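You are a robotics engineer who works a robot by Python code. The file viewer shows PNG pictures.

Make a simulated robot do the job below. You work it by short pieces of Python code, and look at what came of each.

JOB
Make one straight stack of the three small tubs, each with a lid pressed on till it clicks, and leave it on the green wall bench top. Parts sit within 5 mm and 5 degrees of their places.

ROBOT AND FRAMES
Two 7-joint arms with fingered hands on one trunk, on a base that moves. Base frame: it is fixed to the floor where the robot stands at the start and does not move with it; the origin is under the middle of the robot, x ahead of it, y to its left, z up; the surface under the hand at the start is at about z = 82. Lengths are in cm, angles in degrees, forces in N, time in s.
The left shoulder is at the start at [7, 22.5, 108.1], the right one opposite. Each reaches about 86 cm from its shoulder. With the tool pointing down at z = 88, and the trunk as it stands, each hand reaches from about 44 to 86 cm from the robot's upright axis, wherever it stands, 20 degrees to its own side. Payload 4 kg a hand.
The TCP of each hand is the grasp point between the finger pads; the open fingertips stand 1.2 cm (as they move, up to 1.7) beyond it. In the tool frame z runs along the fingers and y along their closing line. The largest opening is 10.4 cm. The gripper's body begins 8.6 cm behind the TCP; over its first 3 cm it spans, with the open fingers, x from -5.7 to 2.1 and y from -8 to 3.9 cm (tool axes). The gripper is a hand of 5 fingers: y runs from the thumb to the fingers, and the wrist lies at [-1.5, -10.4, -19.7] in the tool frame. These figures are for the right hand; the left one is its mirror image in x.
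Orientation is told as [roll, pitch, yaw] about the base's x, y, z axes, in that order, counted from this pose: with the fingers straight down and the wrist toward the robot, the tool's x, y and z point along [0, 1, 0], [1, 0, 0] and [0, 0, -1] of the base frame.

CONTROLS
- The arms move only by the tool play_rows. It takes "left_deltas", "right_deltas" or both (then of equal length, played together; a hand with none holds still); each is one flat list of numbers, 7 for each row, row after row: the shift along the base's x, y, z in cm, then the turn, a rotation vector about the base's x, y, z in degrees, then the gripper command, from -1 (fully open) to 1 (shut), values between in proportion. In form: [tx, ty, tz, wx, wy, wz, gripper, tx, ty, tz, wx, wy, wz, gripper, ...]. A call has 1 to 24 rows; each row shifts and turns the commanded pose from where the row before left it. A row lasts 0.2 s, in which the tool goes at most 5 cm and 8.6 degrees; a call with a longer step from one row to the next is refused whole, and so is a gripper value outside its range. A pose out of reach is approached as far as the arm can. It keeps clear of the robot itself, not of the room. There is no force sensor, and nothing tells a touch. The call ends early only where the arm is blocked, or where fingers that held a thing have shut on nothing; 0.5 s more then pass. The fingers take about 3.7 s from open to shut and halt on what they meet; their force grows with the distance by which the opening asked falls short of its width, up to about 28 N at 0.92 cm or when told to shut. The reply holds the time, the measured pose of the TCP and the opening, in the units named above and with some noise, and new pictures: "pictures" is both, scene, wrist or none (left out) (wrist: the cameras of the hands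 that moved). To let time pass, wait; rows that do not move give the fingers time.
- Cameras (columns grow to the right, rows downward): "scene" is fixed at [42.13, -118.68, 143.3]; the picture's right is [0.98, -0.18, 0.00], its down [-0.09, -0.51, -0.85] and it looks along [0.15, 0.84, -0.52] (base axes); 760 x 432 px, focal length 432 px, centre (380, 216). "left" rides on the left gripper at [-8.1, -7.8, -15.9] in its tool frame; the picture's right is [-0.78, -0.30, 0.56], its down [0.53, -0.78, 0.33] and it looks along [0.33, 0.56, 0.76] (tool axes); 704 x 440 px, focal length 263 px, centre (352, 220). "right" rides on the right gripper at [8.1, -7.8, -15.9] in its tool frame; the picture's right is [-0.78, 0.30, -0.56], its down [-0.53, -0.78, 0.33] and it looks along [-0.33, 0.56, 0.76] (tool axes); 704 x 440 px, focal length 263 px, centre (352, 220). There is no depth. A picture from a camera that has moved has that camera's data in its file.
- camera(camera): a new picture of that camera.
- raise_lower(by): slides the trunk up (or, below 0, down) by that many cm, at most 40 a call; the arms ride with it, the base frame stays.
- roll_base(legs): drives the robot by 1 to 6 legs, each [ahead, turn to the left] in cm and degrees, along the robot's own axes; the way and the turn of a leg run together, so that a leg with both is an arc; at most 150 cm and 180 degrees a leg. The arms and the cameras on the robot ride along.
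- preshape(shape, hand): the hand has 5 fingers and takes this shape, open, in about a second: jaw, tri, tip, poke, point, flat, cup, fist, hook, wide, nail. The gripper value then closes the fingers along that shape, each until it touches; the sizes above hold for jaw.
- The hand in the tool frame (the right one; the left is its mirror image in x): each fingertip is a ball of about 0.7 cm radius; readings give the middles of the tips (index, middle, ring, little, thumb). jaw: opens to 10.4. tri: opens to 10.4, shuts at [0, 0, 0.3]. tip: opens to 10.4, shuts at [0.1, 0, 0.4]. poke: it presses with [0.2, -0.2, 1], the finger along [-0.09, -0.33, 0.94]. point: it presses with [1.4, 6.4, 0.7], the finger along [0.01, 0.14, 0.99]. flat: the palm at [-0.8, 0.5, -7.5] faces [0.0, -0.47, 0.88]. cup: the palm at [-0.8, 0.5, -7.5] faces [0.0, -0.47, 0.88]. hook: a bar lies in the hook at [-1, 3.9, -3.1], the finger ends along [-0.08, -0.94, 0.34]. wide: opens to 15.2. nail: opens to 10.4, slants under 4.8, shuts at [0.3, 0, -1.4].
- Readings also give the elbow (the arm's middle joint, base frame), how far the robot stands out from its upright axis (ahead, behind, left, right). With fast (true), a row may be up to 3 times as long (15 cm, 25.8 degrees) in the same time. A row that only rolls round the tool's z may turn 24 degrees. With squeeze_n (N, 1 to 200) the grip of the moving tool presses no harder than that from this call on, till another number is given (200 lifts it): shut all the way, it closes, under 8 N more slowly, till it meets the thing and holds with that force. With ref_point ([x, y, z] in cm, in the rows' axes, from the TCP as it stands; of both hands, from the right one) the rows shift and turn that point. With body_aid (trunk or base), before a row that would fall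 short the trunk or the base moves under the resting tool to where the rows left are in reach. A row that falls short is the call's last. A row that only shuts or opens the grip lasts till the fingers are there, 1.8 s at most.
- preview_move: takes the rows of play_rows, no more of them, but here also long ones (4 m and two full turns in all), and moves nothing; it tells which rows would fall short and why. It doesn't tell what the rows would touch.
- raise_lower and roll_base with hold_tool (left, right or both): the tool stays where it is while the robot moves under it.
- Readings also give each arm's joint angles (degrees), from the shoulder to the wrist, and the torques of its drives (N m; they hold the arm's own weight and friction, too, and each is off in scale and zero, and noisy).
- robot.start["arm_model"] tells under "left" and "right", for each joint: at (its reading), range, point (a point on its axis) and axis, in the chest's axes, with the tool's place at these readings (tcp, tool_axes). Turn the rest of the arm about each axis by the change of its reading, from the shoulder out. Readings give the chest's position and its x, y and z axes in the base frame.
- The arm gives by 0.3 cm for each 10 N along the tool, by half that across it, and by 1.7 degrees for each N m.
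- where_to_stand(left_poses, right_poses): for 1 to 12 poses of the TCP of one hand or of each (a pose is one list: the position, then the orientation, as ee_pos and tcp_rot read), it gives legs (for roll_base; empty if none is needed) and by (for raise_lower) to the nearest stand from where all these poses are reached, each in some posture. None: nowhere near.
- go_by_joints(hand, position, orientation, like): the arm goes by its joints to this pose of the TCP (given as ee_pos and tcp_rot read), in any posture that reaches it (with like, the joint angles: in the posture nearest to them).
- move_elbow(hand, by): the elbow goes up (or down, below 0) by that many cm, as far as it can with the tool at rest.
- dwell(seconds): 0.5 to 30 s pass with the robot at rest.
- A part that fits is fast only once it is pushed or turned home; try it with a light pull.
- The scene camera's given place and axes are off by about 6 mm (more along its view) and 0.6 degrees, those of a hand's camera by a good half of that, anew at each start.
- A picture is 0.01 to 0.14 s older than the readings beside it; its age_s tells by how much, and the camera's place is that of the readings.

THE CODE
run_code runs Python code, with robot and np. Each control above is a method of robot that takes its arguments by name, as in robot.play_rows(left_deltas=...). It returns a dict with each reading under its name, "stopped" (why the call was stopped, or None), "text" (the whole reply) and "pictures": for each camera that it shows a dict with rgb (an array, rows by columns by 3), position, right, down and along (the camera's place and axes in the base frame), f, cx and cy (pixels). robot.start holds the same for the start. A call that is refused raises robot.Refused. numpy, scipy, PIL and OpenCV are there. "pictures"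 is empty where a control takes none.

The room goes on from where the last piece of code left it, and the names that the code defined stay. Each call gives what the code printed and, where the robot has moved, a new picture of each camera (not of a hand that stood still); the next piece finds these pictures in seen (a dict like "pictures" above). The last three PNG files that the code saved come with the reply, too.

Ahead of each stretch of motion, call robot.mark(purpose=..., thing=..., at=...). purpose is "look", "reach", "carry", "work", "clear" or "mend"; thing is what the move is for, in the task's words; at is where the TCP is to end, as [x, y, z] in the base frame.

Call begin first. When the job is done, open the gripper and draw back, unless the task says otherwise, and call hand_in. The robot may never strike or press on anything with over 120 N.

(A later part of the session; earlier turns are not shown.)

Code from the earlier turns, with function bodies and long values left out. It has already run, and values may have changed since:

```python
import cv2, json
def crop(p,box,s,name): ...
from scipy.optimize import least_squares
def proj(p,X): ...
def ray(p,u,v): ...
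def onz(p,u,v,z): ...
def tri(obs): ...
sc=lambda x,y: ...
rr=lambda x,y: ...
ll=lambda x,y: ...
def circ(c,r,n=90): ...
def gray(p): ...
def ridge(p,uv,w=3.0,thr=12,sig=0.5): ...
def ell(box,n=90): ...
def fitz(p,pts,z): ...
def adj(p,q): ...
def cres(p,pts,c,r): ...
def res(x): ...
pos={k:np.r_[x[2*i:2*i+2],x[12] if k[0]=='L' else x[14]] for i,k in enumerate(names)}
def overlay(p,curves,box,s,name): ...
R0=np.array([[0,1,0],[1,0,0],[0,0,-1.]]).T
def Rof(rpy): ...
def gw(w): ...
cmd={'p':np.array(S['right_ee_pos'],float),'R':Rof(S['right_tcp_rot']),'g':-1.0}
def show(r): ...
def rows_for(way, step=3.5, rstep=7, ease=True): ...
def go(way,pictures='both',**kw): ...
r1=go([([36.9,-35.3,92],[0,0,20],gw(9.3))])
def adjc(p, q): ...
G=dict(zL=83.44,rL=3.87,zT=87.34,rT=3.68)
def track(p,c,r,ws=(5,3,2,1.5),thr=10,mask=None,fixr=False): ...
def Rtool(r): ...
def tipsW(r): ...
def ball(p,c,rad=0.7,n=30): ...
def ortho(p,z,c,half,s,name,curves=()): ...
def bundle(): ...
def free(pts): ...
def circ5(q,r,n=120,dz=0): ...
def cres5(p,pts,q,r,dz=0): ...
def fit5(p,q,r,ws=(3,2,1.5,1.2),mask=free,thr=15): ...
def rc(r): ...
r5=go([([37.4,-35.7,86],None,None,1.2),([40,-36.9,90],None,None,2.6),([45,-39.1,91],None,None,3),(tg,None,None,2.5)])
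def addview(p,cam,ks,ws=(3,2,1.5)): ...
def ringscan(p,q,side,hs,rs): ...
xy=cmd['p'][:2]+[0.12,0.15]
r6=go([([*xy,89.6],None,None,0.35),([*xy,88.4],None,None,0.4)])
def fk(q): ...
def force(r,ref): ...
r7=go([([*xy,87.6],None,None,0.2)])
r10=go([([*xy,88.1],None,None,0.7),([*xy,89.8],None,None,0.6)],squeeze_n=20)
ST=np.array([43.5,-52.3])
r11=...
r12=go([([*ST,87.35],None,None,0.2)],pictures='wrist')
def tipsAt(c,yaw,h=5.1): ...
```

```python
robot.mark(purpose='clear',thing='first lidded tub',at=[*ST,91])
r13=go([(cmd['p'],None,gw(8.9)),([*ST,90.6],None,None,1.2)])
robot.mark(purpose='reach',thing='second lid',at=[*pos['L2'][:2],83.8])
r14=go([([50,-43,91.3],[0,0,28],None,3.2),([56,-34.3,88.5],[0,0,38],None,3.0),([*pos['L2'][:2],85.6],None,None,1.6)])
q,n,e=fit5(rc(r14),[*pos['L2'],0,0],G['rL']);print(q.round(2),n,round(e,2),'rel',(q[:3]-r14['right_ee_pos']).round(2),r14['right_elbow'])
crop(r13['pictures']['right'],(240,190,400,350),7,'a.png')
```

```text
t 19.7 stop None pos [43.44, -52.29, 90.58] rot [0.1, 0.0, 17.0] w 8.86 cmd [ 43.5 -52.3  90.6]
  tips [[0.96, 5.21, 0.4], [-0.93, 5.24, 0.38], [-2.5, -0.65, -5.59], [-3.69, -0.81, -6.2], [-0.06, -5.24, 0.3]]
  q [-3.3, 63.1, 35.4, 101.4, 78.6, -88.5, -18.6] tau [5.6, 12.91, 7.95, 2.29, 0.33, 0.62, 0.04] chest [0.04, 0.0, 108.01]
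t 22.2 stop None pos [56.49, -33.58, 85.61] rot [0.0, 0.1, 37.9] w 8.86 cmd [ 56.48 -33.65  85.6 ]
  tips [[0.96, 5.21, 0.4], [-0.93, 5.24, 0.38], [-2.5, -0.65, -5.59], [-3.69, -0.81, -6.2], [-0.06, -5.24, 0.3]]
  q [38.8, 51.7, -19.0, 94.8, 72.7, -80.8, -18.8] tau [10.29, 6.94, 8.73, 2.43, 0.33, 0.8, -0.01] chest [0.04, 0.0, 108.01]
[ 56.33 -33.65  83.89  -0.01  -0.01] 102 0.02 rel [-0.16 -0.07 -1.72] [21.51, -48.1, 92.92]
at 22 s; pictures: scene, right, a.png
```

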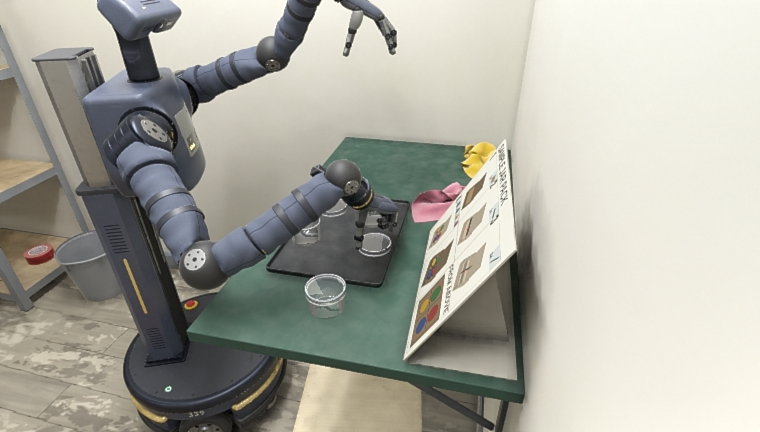

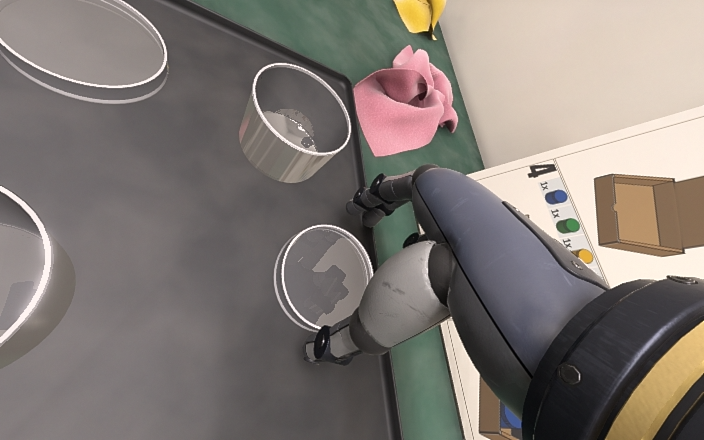

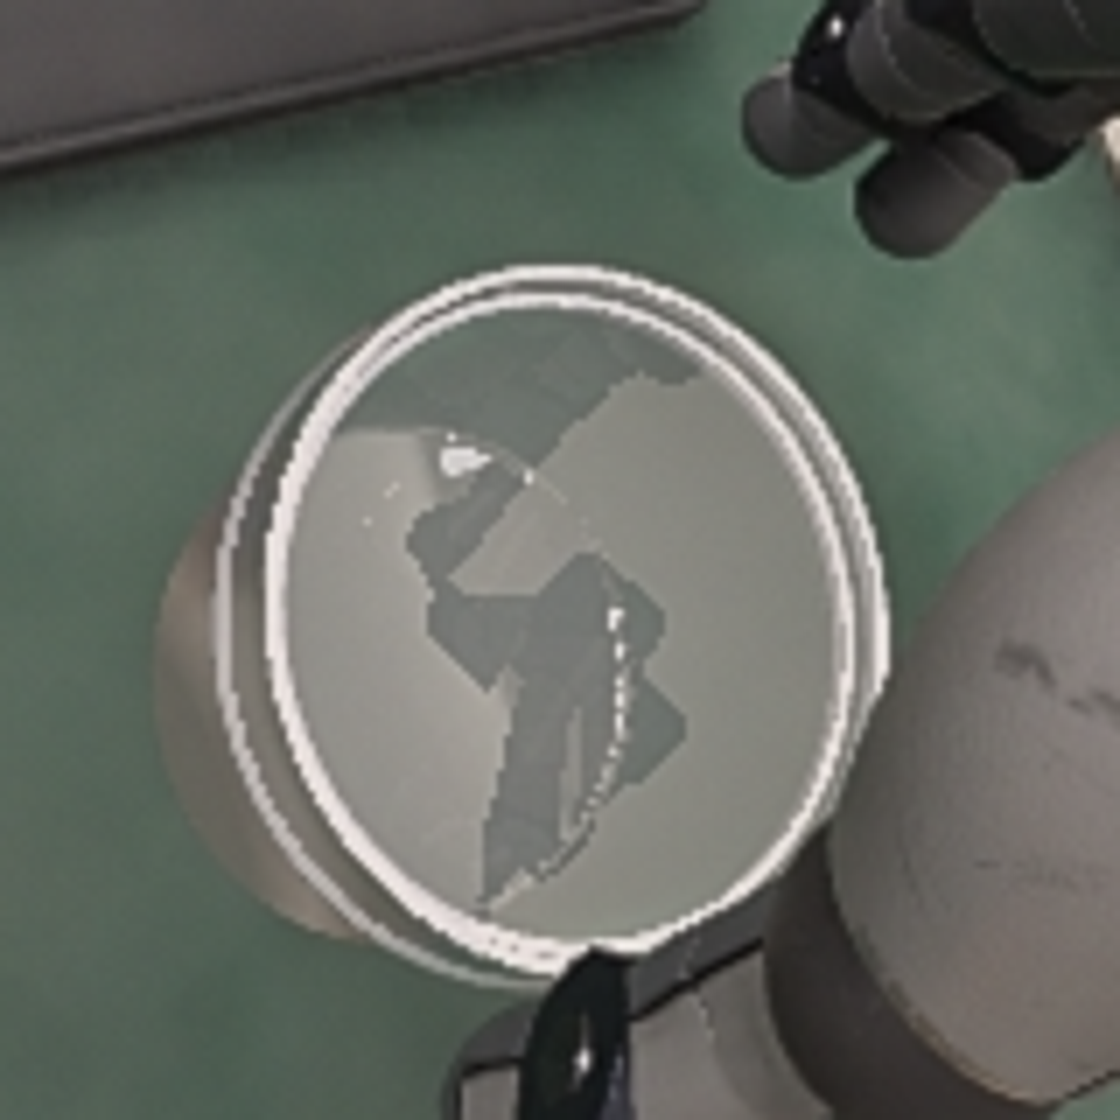

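```python
pts,cT,r_=track(rc(r14),pos['T1'],G['rT'],ws=(3,2,1.5),mask=free);print('T1',cT,r_)
r15=go([([56.3,-33.74,83.8],None,None,0.9)],pictures='none')
assert r15['stopped'] is None and r15['right_ee_pos'][2]<83.97
r16=go([(cmd['p'],None,1.0)],squeeze_n=22,pictures='wrist')
q,n,e=fit5(rc(r16),[*(r16['right_ee_pos']+np.array([.05,.05,.08])),0,0],G['rL']);rel=q[:3]-r16['right_ee_pos'];print(q.round(2),n,e,'rel',rel.round(2))
assert 7.2<r16['right_width']<8 and np.abs(rel).max()<0.4 and np.abs(q[3:]).max()<2
tg=np.r_[cT[:2]-rel[:2],90.3]
robot.mark(purpose='carry',thing='second lid',at=[tg[0],tg[1],88.1])
r17=go([([56.3,-33.7,86],None,None,1.2),([56.6,-31.8,90],None,None,2.4),([57.3,-27,91],None,None,2.6),(tg,None,None,2.5)])
def align(r,c):
    ql,n,e=fit5(rc(r),[*(r['right_ee_pos']+rel),0,0],G['rL'],ws=(2,1.5,1.2));print('lid',ql.round(2),n,round(e,2),'rel',(ql[:3]-r['right_ee_pos']).round(2))
    pts,c,r_=track(rc(r),c,G['rT'],ws=(2,1.5,1.2),mask=free);print('tub',c.round(2),round(r_,2),len(pts))
    qt,n,e=fit5(rc(r),[*c,0,0],G['rT'],ws=(1.5,1.2,1));print('tub5',qt.round(2),n,round(e,2))
    overlay(rc(r),[(circ5(ql,G['rL'],40),(255,0,0)),(circ(c,G['rT'],40),(0,255,0))],(250,190,410,350),7,'a.png')
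    print('shift',(c-ql[:3]).round(2));return c-ql[:3]
d=align(r17,cT)
```

```text
T1 [ 57.89953789 -22.15629239  87.71931058] 3.6713360518471276
t 23.2 stop None pos [56.2, -33.74, 83.96] rot [0.1, 0.1, 37.8] w 8.86 cmd [ 56.3  -33.74  83.8 ]
  tips [[0.96, 5.21, 0.4], [-0.93, 5.24, 0.38], [-2.5, -0.65, -5.59], [-3.69, -0.81, -6.2], [-0.06, -5.24, 0.3]]
  q [36.1, 51.9, -18.7, 95.1, 72.2, -78.6, -19.5] tau [10.13, 7.32, 8.79, 3.14, 0.27, 0.66, 0.02] chest [0.04, 0.0, 108.01]
t 24.7 stop None pos [56.2, -33.75, 83.96] rot [0.1, 0.0, 37.9] w 7.47 cmd [ 56.3  -33.74  83.8 ]
  tips [[0.82, 4.47, 0.35], [-0.94, 4.57, 0.34], [-2.58, -0.72, -6.11], [-3.56, -0.77, -6.67], [0.0, -4.49, 0.35]]
  q [36.1, 51.8, -18.7, 95.0, 72.3, -78.6, -19.5] tau [10.98, 6.85, 8.33, 2.28, 0.28, 0.5, 0.02] chest [0.04, 0.0, 108.01]
[ 56.25 -33.82  83.92  -0.23   0.32] 95 0.08979568235022446 rel [ 0.05 -0.07 -0.04]
t 26.8 stop None pos [57.72, -22.12, 90.26] rot [0.1, 0.0, 37.9] w 7.48 cmd [ 57.85 -22.08  90.3 ]
  tips [[0.81, 4.22, 0.38], [-0.94, 4.57, 0.34], [-2.46, -0.47, -6.51], [-3.72, -0.59, -7.04], [0.0, -4.49, 0.35]]
  q [51.1, 40.3, -28.3, 100.3, 64.0, -87.9, -2.3] tau [12.23, 3.76, 8.75, 2.5, 0.13, 0.67, -0.07] chest [0.05, 0.02, 108.01]
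lid [ 57.73 -22.23  90.21  -0.07   0.18] 93 0.09 rel [ 0.01 -0.11 -0.05]
tub [ 57.88 -22.29  87.72] 3.63 74
tub5 [ 57.88 -22.31  87.75  -0.38   1.01] 99 0.1
shift [ 0.15 -0.06 -2.49]
at 27 s; pictures: scene, right, a.png
```

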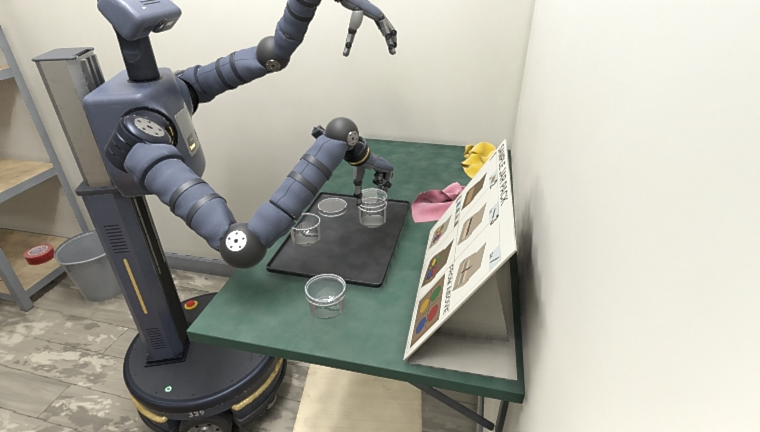

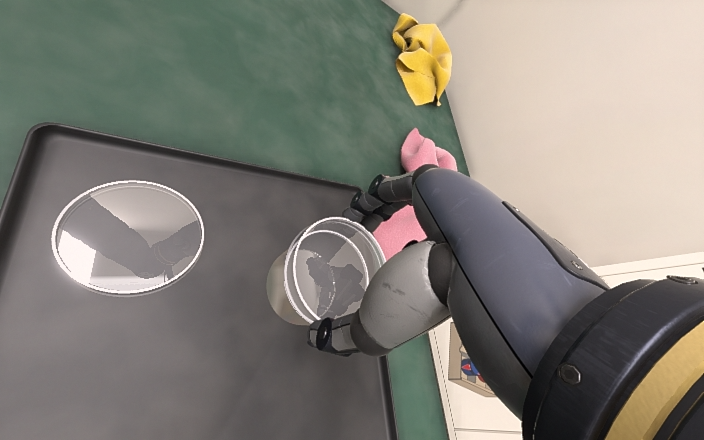

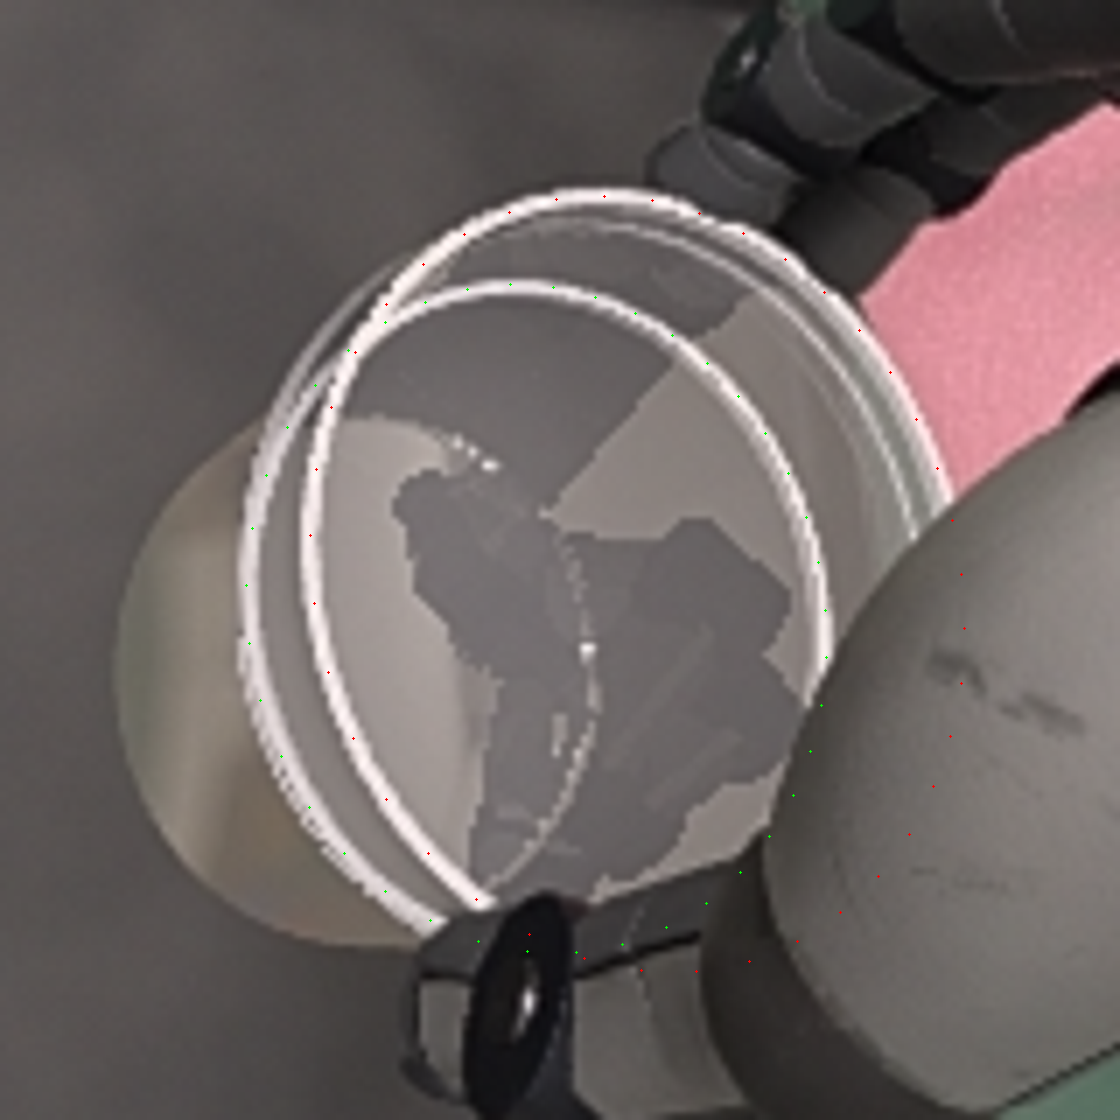

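```python
def align2(r,c):
    p=rc(r)
    ql,n,e=fit5(p,[*(r['right_ee_pos']+rel),0,0],G['rL'],ws=(2,1.5,1.2))
    c=np.array(c,float);poly=proj(p,circ5(ql,G['rL'],60)).astype(np.float32)
    for w in (3,1.5):
        pts=ridge(p,proj(p,circ(c,G['rT'],200)),w,thr=20);pts=pts[free(pts)]
        pts=pts[[cv2.pointPolygonTest(poly,(float(u),float(v)),True)>4 for u,v in pts]]
        F=least_squares(lambda y:cres(p,pts,np.r_[y,c[2]],G['rT']),c[:2],loss='soft_l1',f_scale=0.2);c[:2]=F.x
    print('lid',ql.round(2),'tub',c.round(2),len(pts),np.median(abs(F.fun)).round(2),'shift',(c-ql[:3]).round(2),'tcp',r['right_ee_pos'])
    return c-ql[:3]
align2(r5,pos['T3']);align2(r17,cT)
rr_=robot.camera(camera='right');print(rr_.keys())
if 'right_ee_pos' not in rr_: rr_['right_ee_pos']=r17['right_ee_pos']
d=align2(rr_,cT)
for r in (r14,r17,rr_): print(track(rc(r),pos['L1'],G['rL'],ws=(4,3,2,1.5))[1:])
```

```text
lid [ 49.29 -41.15  90.44  -0.41   0.27] tub [ 49.43 -40.99  87.72] 64 0.1 shift [ 0.14  0.16 -2.72] tcp [49.25, -41.2, 90.31]
lid [ 57.73 -22.23  90.21  -0.07   0.18] tub [ 57.85 -22.31  87.72] 65 0.01 shift [ 0.12 -0.08 -2.49] tcp [57.72, -22.12, 90.26]
dict_keys(['stopped', 'text', 'taken', 'pictures'])
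lid [ 57.72 -22.23  90.23  -0.1    0.25] tub [ 57.85 -22.31  87.72] 65 0.01 shift [ 0.13 -0.08 -2.51] tcp [57.72, -22.12, 90.26]
(array([ 48.00148722, -13.7629598 ,  83.85669497]), np.float64(3.8663235539582264))
(array([ 48.04022584, -13.89659942,  83.85669497]), np.float64(3.8484352435632716))
(array([ 48.04037388, -13.89698238,  83.85669497]), np.float64(3.8482715996972896))
at 27 s; pictures: none, as the robot has not moved
```

```python
xy=cmd['p'][:2]+[0.10,-0.08]
r18=go([([*xy,89.6],None,None,0.35),([*xy,88.45],None,None,0.4)]);print('F',force(r18,r17))
crop(r18['pictures']['right'],(250,190,410,350),7,'a.png')
```

```text
t 28.4 stop None pos [57.81, -22.23, 88.63] rot [0.1, 0.2, 37.8] w 7.48 cmd [ 57.95 -22.16  88.45]
  tips [[0.81, 4.22, 0.38], [-0.94, 4.57, 0.34], [-2.46, -0.47, -6.51], [-3.72, -0.59, -7.04], [0.0, -4.49, 0.35]]
  q [48.8, 40.5, -28.5, 100.1, 63.1, -85.6, -3.2] tau [12.05, 3.84, 8.2, 3.14, 0.01, 0.78, -0.02] chest [0.05, 0.0, 108.01]
F [ 0.8  0.4 -0.6]
at 28 s; pictures: scene, right, a.png
```

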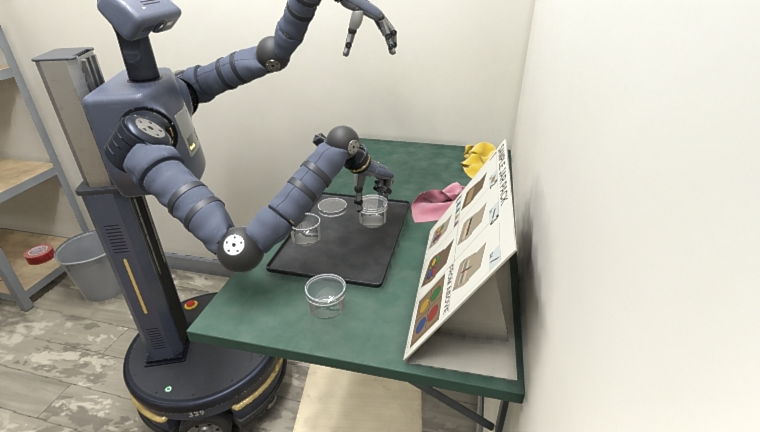

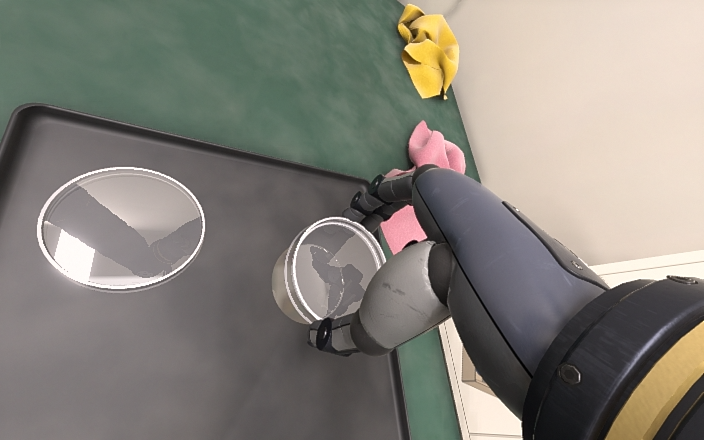

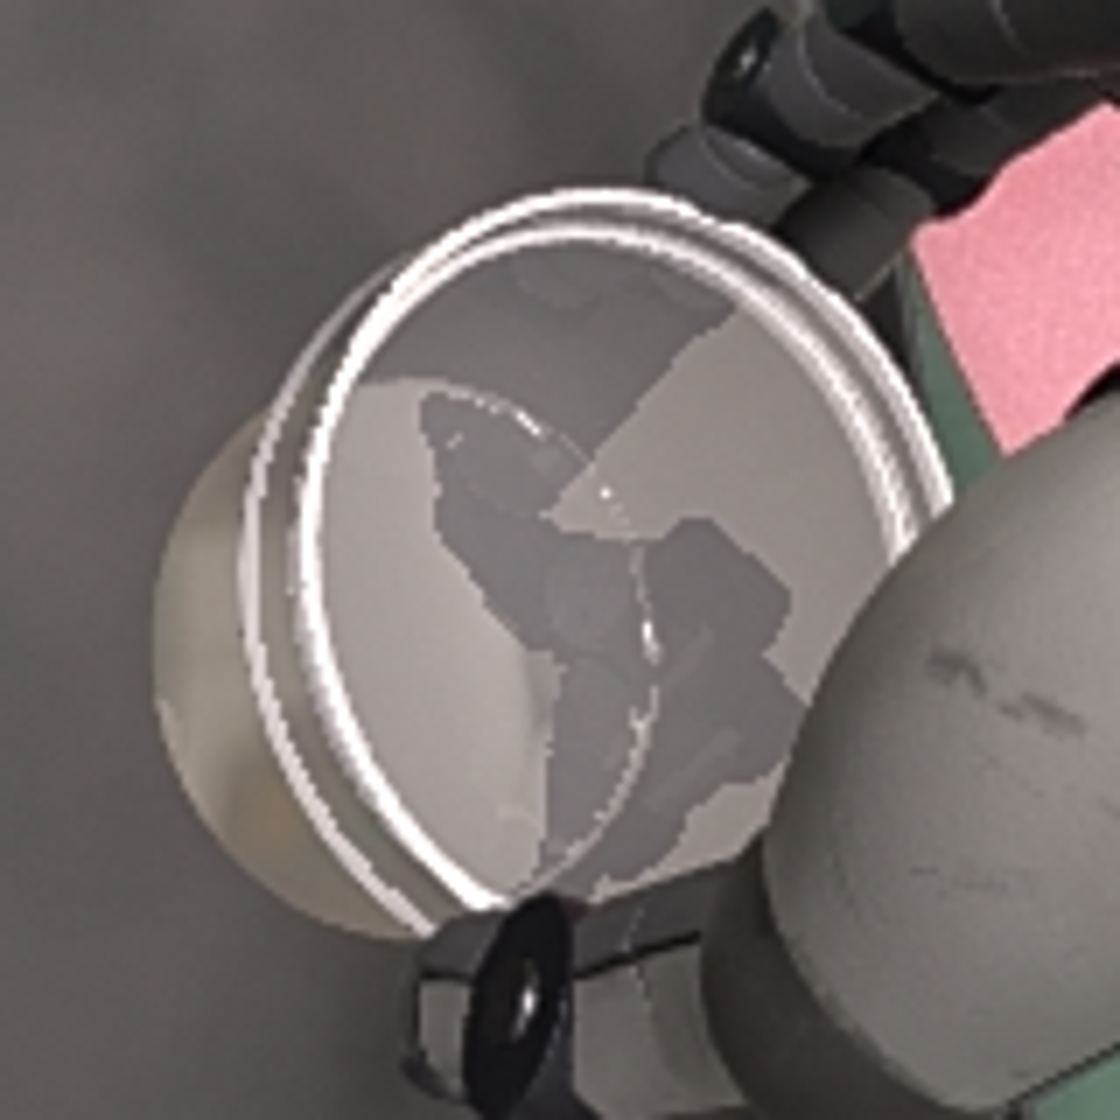

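```python
robot.mark(purpose='work',thing='second lid',at=[*xy,88.1])
r19=go([([*xy,86.4],None,None,0.3)],squeeze_n=200,pictures='wrist');print('F',force(r19,r18))
crop(r19['pictures']['right'],(250,190,410,350),7,'a.png')
assert r19['stopped'] is None and r19['right_ee_pos'][2]>87.8
robot.mark(purpose='work',thing='second lid (light pull)',at=[*xy,90])
r20=go([([*xy,88.2],None,None,0.7),([*xy,90.0],None,None,0.6)],squeeze_n=20)
crop(r20['pictures']['right'],(250,190,410,350),7,'b.png')
crop(r20['pictures']['scene'],(290,170,410,330),7,'c.png')
```

```text
t 30.0 stop None pos [58.0, -22.15, 87.96] rot [-0.3, -0.6, 37.7] w 6.99 cmd [ 57.95 -22.16  86.4 ]
  tips [[0.8, 4.29, 0.36], [-0.89, 4.39, 0.51], [-2.46, -0.47, -6.51], [-3.72, -0.59, -7.04], [0.0, -4.49, 0.35]]
  q [47.7, 40.6, -28.5, 100.0, 62.5, -84.1, -3.7] tau [1.58, 2.54, -3.02, -0.84, -0.28, -1.48, -0.19] chest [-0.24, 0.12, 107.95]
F [  1.8   3.1 -27. ]
t 31.6 stop None pos [57.9, -22.11, 90.07] rot [0.1, 0.0, 37.9] w 7.45 cmd [ 57.95 -22.16  90.  ]
  tips [[0.8, 4.29, 0.36], [-0.86, 4.47, 0.43], [-2.46, -0.47, -6.51], [-3.72, -0.59, -7.04], [0.0, -4.49, 0.35]]
  q [50.8, 40.4, -28.3, 100.1, 64.0, -87.5, -2.6] tau [12.61, 3.9, 8.7, 3.12, 0.05, 0.67, 0.02] chest [-0.12, 0.0, 108.02]
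at 32 s; pictures: scene, right, a.png, b.png, c.png
```

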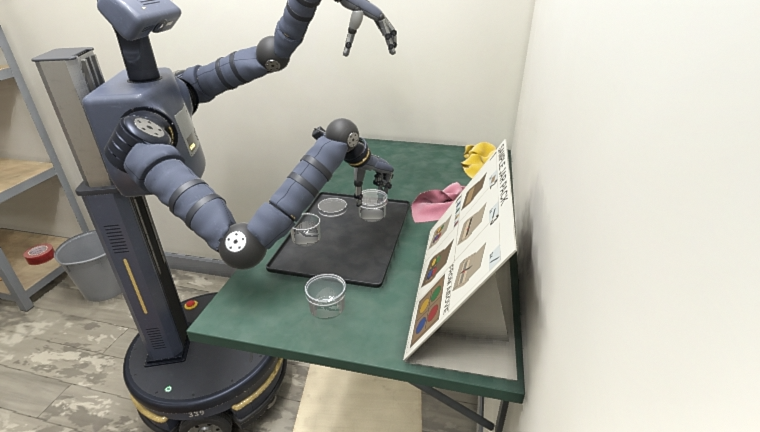

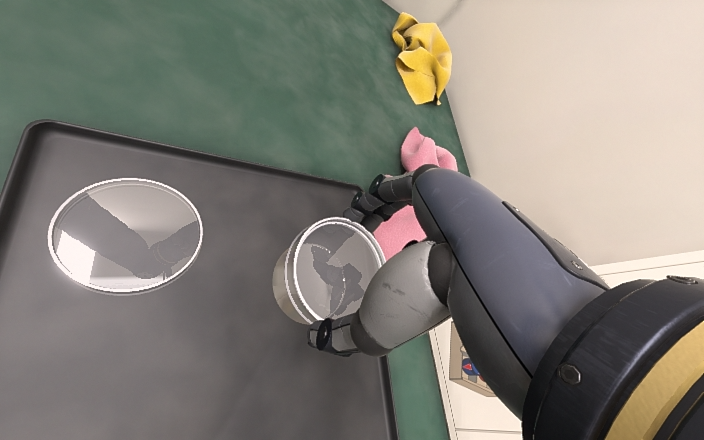

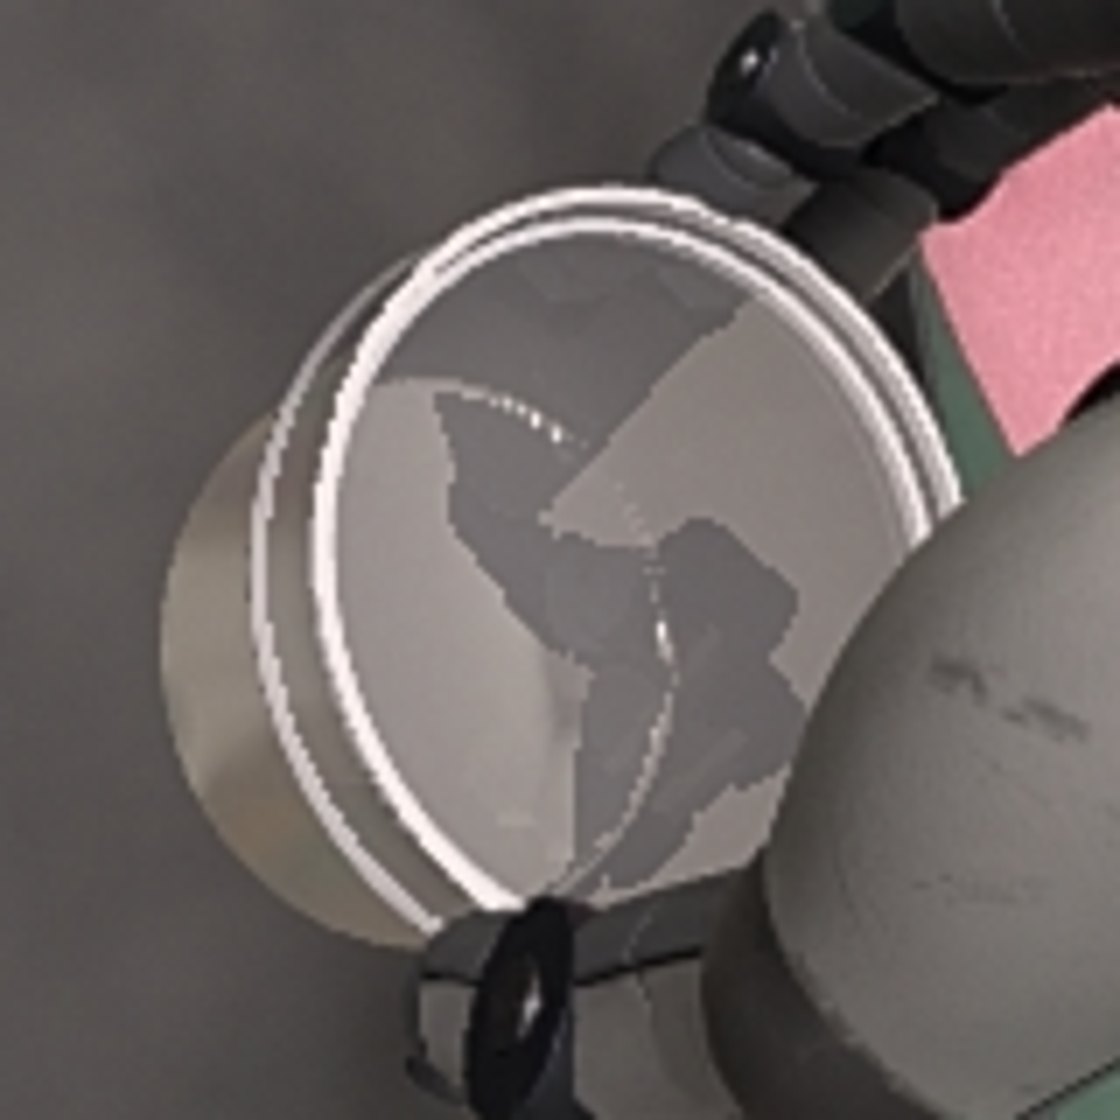

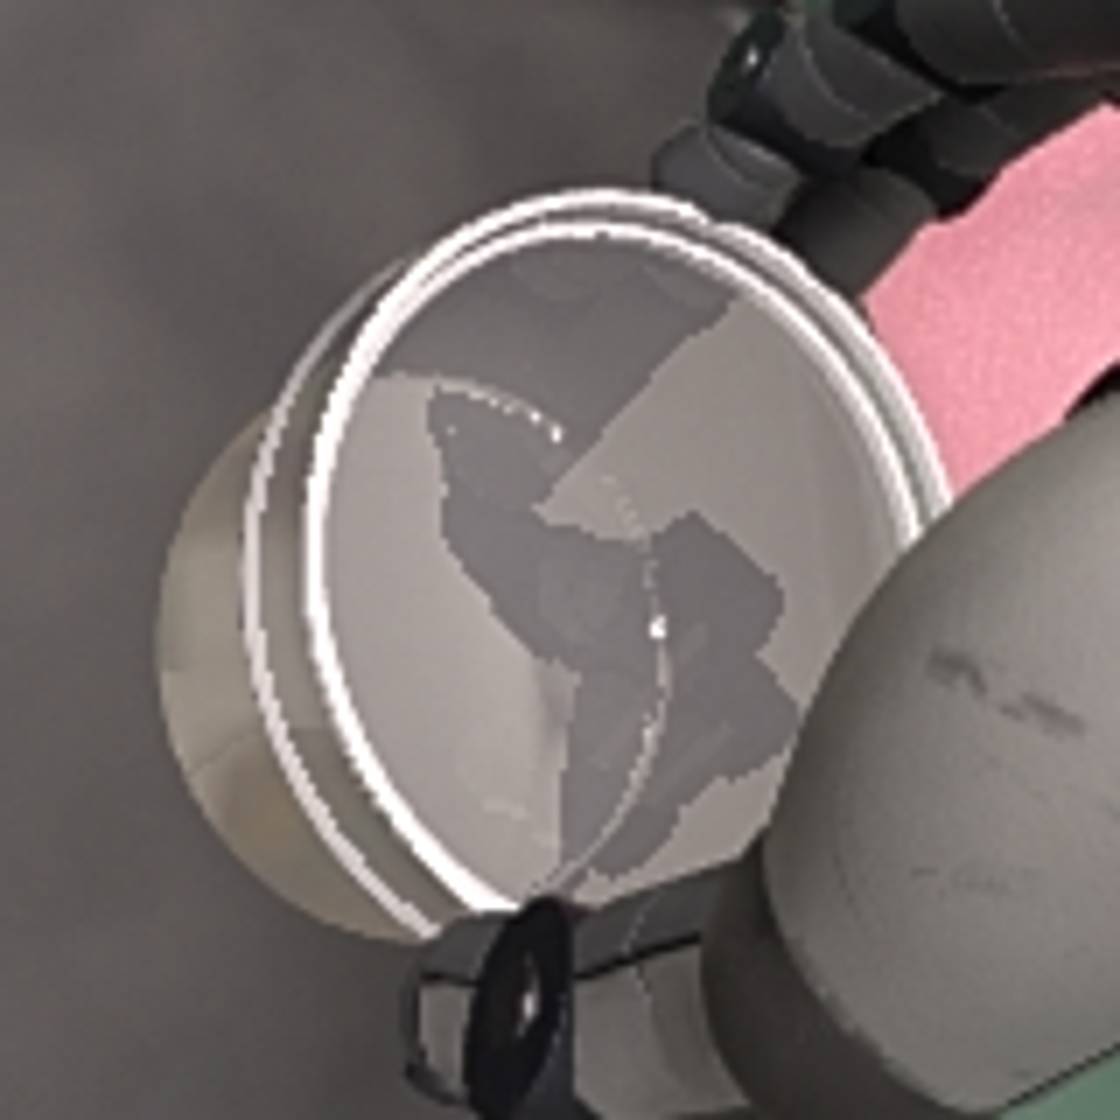

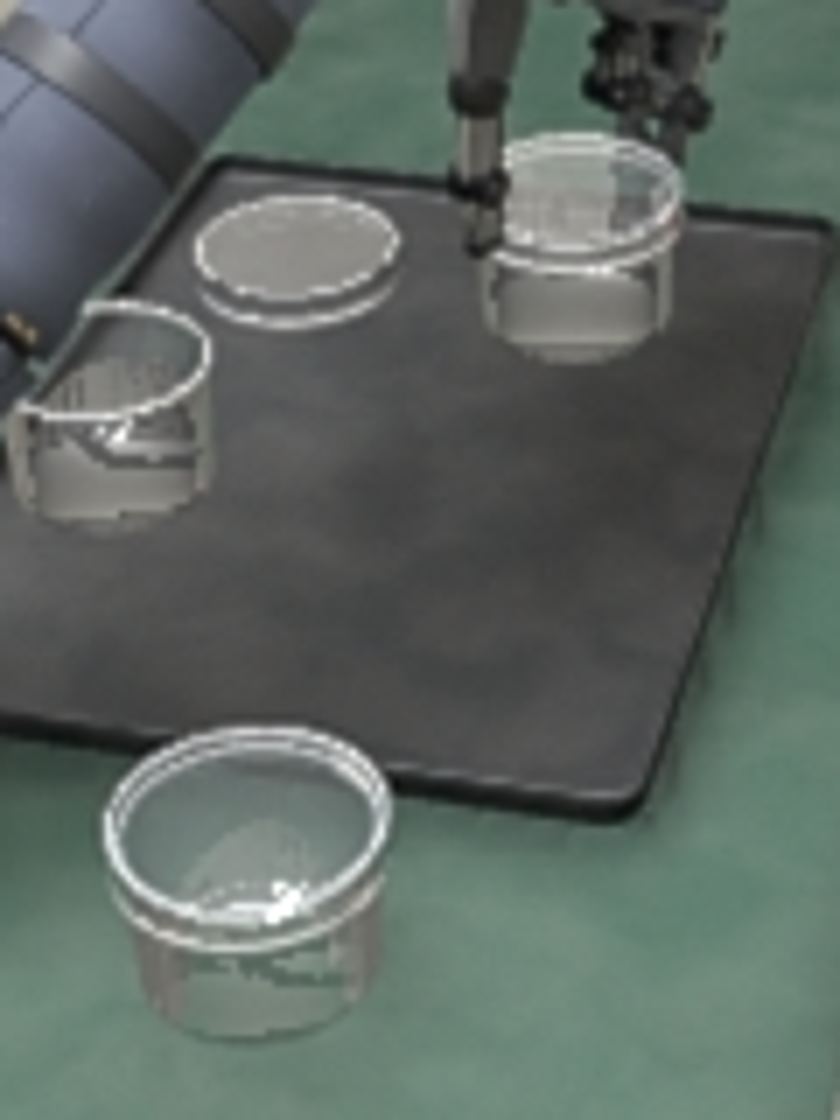

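```python
def ringpts(p,q,r,dz,others,w,thr,mask,side=0):
    X=circ5(q,r,200,dz);pts=ridge(p,proj(p,X),w,thr=thr)
    if mask and len(pts): pts=pts[mask(pts)]
    for ro,dzo,m in others:
        if len(pts): pts=pts[abs(cres5(p,pts,q,ro,dzo))>m]
    if side and len(pts):
        poly=proj(p,circ5(q,G['rL'],60)).astype(np.float32)
        pts=pts[[cv2.pointPolygonTest(poly,(float(u),float(v)),True)<0 for u,v in pts]]
    return pts
obs=[]
for r,q0 in ((r14,[56.33,-33.65,83.89,0,0]),(r16,[56.25,-33.82,83.92,0,0]),(r5,[*pos['L2'],0,0]),(r11,[*pos['L2'],0,0]),(r1,[*pos['L1'],0,0])):
    p=rc(r);q,_,_=fit5(p,q0,G['rL']);obs.append((p,q,ringpts(p,q,3.88,-1.45,[(G['rL'],0,3.5)],2,10,free,1)))
F=least_squares(lambda y:np.concatenate([cres5(p,pts,q,y[0],y[1]) for p,q,pts in obs]),[3.88,-1.45],loss='soft_l1',f_scale=.2);print(F.x,np.median(abs(F.fun)))
rC,zC=F.x
def fitLT(p,q,gap=0.4,freegap=False,mask=free,ws=(2,1.5,1.2),level=False):
    y=np.r_[np.array(q,float),gap]
    for w in ws:
        q=y[:5];g=y[5]
        A=ringpts(p,q,G['rL'],0,[(G['rT'],-g,2.6)],w,12,mask)
        B=ringpts(p,q,G['rT'],-g,[(G['rL'],0,2.6)],w,12,mask)
        C=ringpts(p,q,rC,zC,[(G['rL'],0,3.5)],w,10,mask,1)
        def f(y):
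            o=[cres5(p,P_,y[:5],r_,dz) for P_,r_,dz in((A,G['rL'],0),(B,G['rT'],-y[5]),(C,rC,zC)) if len(P_)]
            return np.concatenate(o+[[(y[5]-gap)*(0.01 if freegap else 100)],y[3:5]*(30 if level else 0.01)])
        F=least_squares(f,y,loss='soft_l1',f_scale=.2);y=F.x
    print(y.round(2),len(A),len(B),len(C),np.median(abs(F.fun)).round(2));return y
yS=fitLT(rc(r13),[43.63,-52.25,87.85,0,0],freegap=True)
for r in (r7,r10,r11,r19,r20):
    y=fitLT(rc(r),[*(np.array(r['right_ee_pos'])+[0.03,-0.03,0.08]),0,0],freegap=True);print('   rel',(y[:3]-r['right_ee_pos']).round(2))
```

```text
[ 3.97811342 -1.18676527] 0.053659824220482114
[ 43.48 -52.35  87.79  -0.05   0.17   0.45] 76 79 60 0.09
[ 49.43 -40.99  88.18  -0.04   0.37   0.44] 67 65 56 0.1
   rel [-0.05 -0.04  0.13]
[ 49.52 -40.93  89.95  -0.57   0.25   0.44] 67 65 54 0.1
   rel [0.09 0.02 0.07]
[ 43.29 -52.38  87.77   1.33   8.23  -0.75] 46 52 48 0.19
   rel [-0.29 -0.1   0.02]
[ 58.   -22.13  88.14  -0.08  -0.29   0.45] 65 61 55 0.09
   rel [-0.    0.02  0.18]
[ 57.85 -22.28  90.06   0.06   0.53   0.45] 63 28 53 0.1
   rel [-0.05 -0.17 -0.01]
at 32 s; pictures: none, as the robot has not moved
```

```python
tg=np.array([43.56,-52.22,94.6])
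robot.mark(purpose='carry',thing='second lidded tub',at=[tg[0],tg[1],93.4])
r21=go([([57.1,-24,91.3],[0,0,37],None,1.3),([52,-34.7,95],[0,0,30],None,3.2),([45.3,-48.6,95.8],[0,0,21],None,3.2),(tg,[0,0,20],None,1.5)])
rs=robot.camera(camera='right');p=rc(rs)
yH=fitLT(p,[*(np.array(r21['right_ee_pos'])+[-0.1,-0.15,0]),0,0],gap=0.45)
overlay(p,[(circ5(yH,G['rL'],40),(255,0,0)),(circ5(yS,G['rL'],40),(0,255,0)),(circ5(yS,G['rT'],40,-.45),(0,255,0)),(circ5(yS,rC,40,zC),(0,0,255))],(240,190,400,350),7,'a.png')
crop(r21['pictures']['scene'],(275,225,375,325),10,'b.png')
```

```text
t 35.0 stop None pos [43.35, -52.17, 94.65] rot [0.4, 0.2, 20.0] w 7.33 cmd [ 43.56 -52.22  94.6 ]
  tips [[0.8, 4.29, 0.36], [-0.84, 4.45, 0.43], [-2.46, -0.47, -6.51], [-3.72, -0.59, -7.04], [0.0, -4.49, 0.35]]
  q [4.6, 66.1, 32.8, 99.0, 81.8, -94.1, -19.5] tau [5.74, 13.26, 7.99, 2.52, 0.28, 0.67, 0.05] chest [0.0, 0.05, 108.23]
[ 43.4  -52.33  94.68   0.21   0.41   0.45] 65 62 51 0.1
at 35 s; pictures: scene, right, a.png, b.png
```

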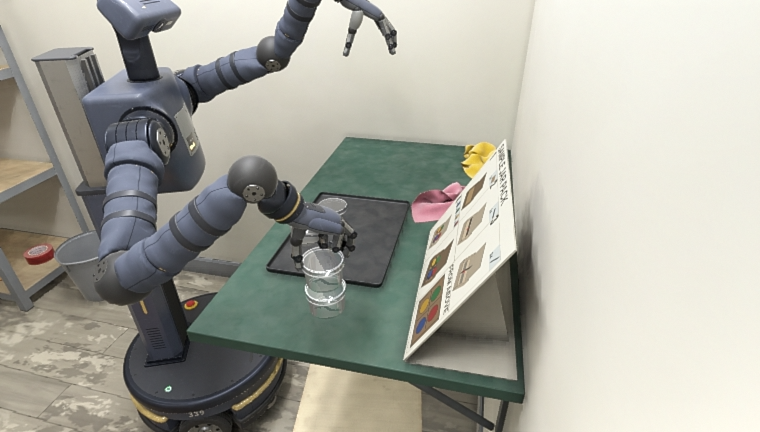

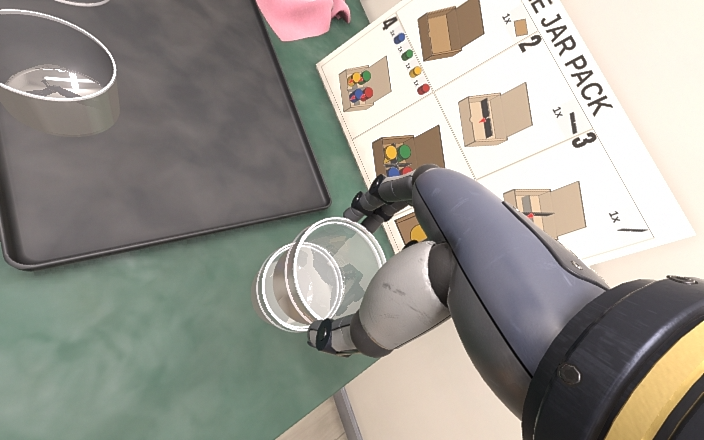

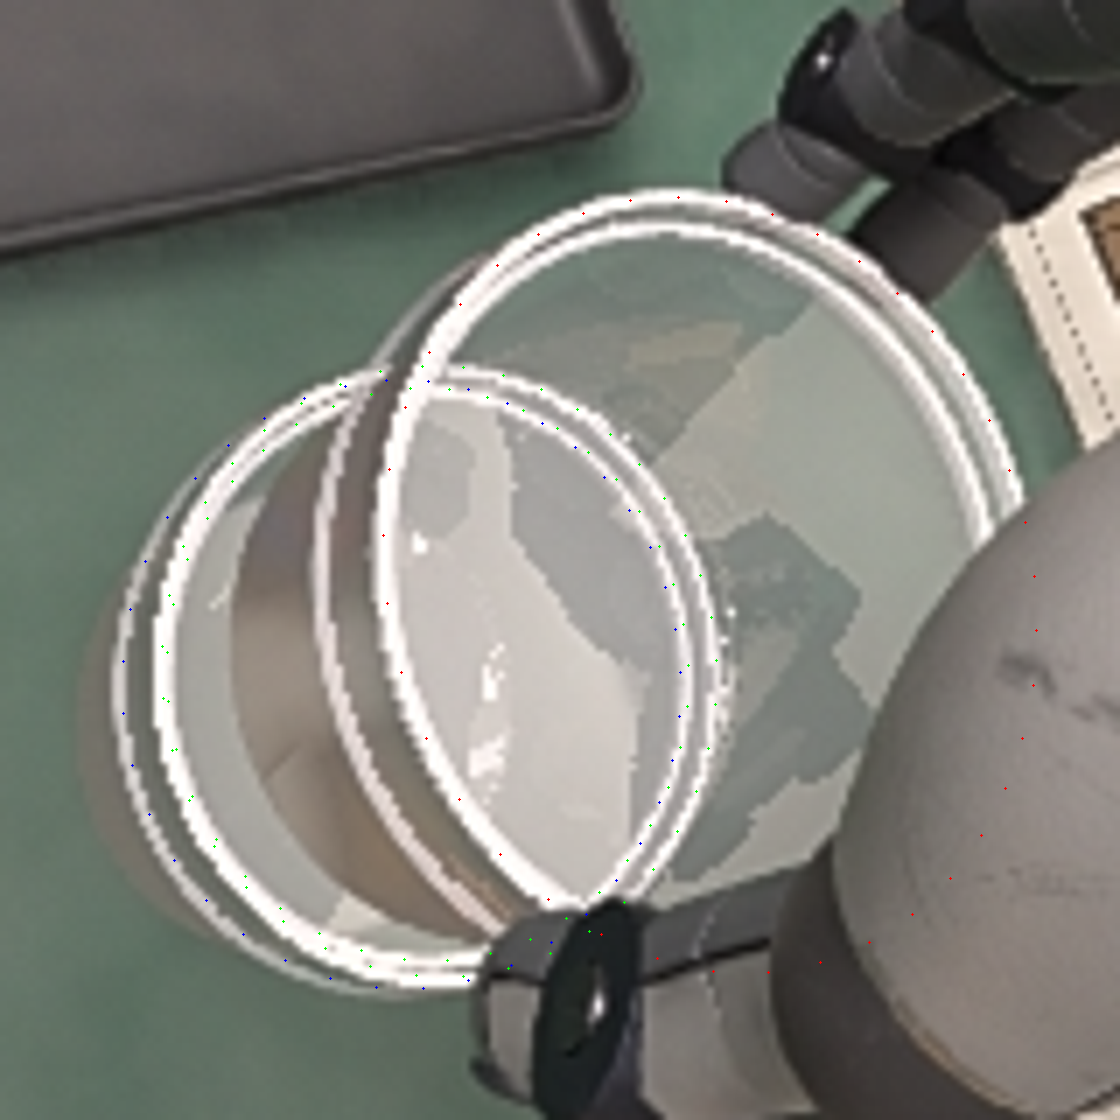

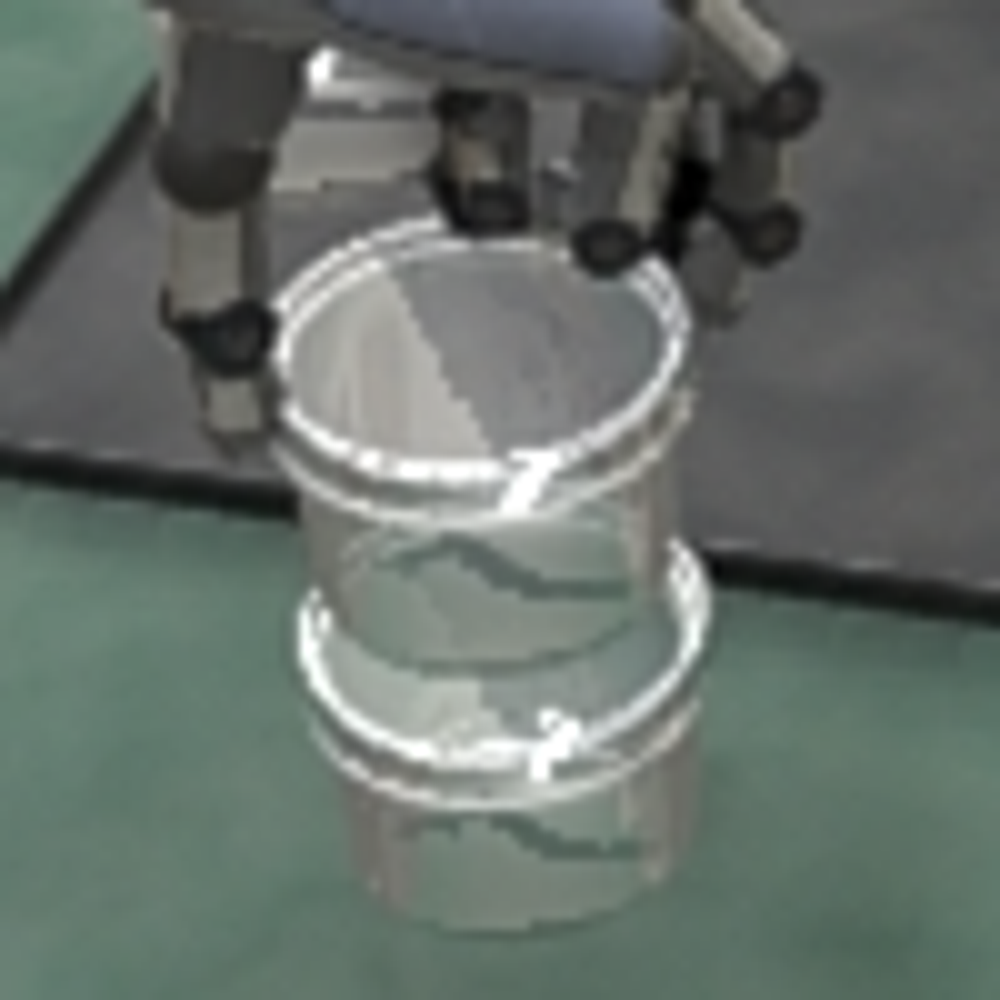

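```python
yB=fitLT(p,yS[:5],gap=0.45,level=True,ws=(1.5,1.2,1.2))
d=yB[:2]-yH[:2];print(d)
assert np.abs(d).max()<0.3
xy=cmd['p'][:2]+d
r22=go([([*xy,93.1],None,None,0.3)]);print('F',force(r22,r21))
crop(r22['pictures']['right'],(240,190,400,350),7,'a.png')
crop(r22['pictures']['scene'],(275,225,375,325),10,'b.png')
```

```text
[ 43.42 -52.35  87.79   0.     0.     0.45] 80 75 60 0.1
[ 0.02596569 -0.0219804 ]
t 36.6 stop None pos [43.5, -52.25, 93.16] rot [0.4, 0.2, 20.0] w 7.27 cmd [ 43.59 -52.24  93.1 ]
  tips [[0.93, 4.33, 0.4], [-0.86, 4.47, 0.43], [-2.46, -0.47, -6.51], [-3.72, -0.59, -7.04], [-0.08, -4.42, 0.32]]
  q [3.3, 64.3, 33.2, 99.4, 80.5, -93.3, -20.5] tau [5.3, 12.52, 7.53, 2.69, 0.35, 0.63, -0.03] chest [-0.01, 0.04, 108.23]
F [ 0.4  0.7 -1.3]
at 37 s; pictures: scene, right, a.png, b.png
```

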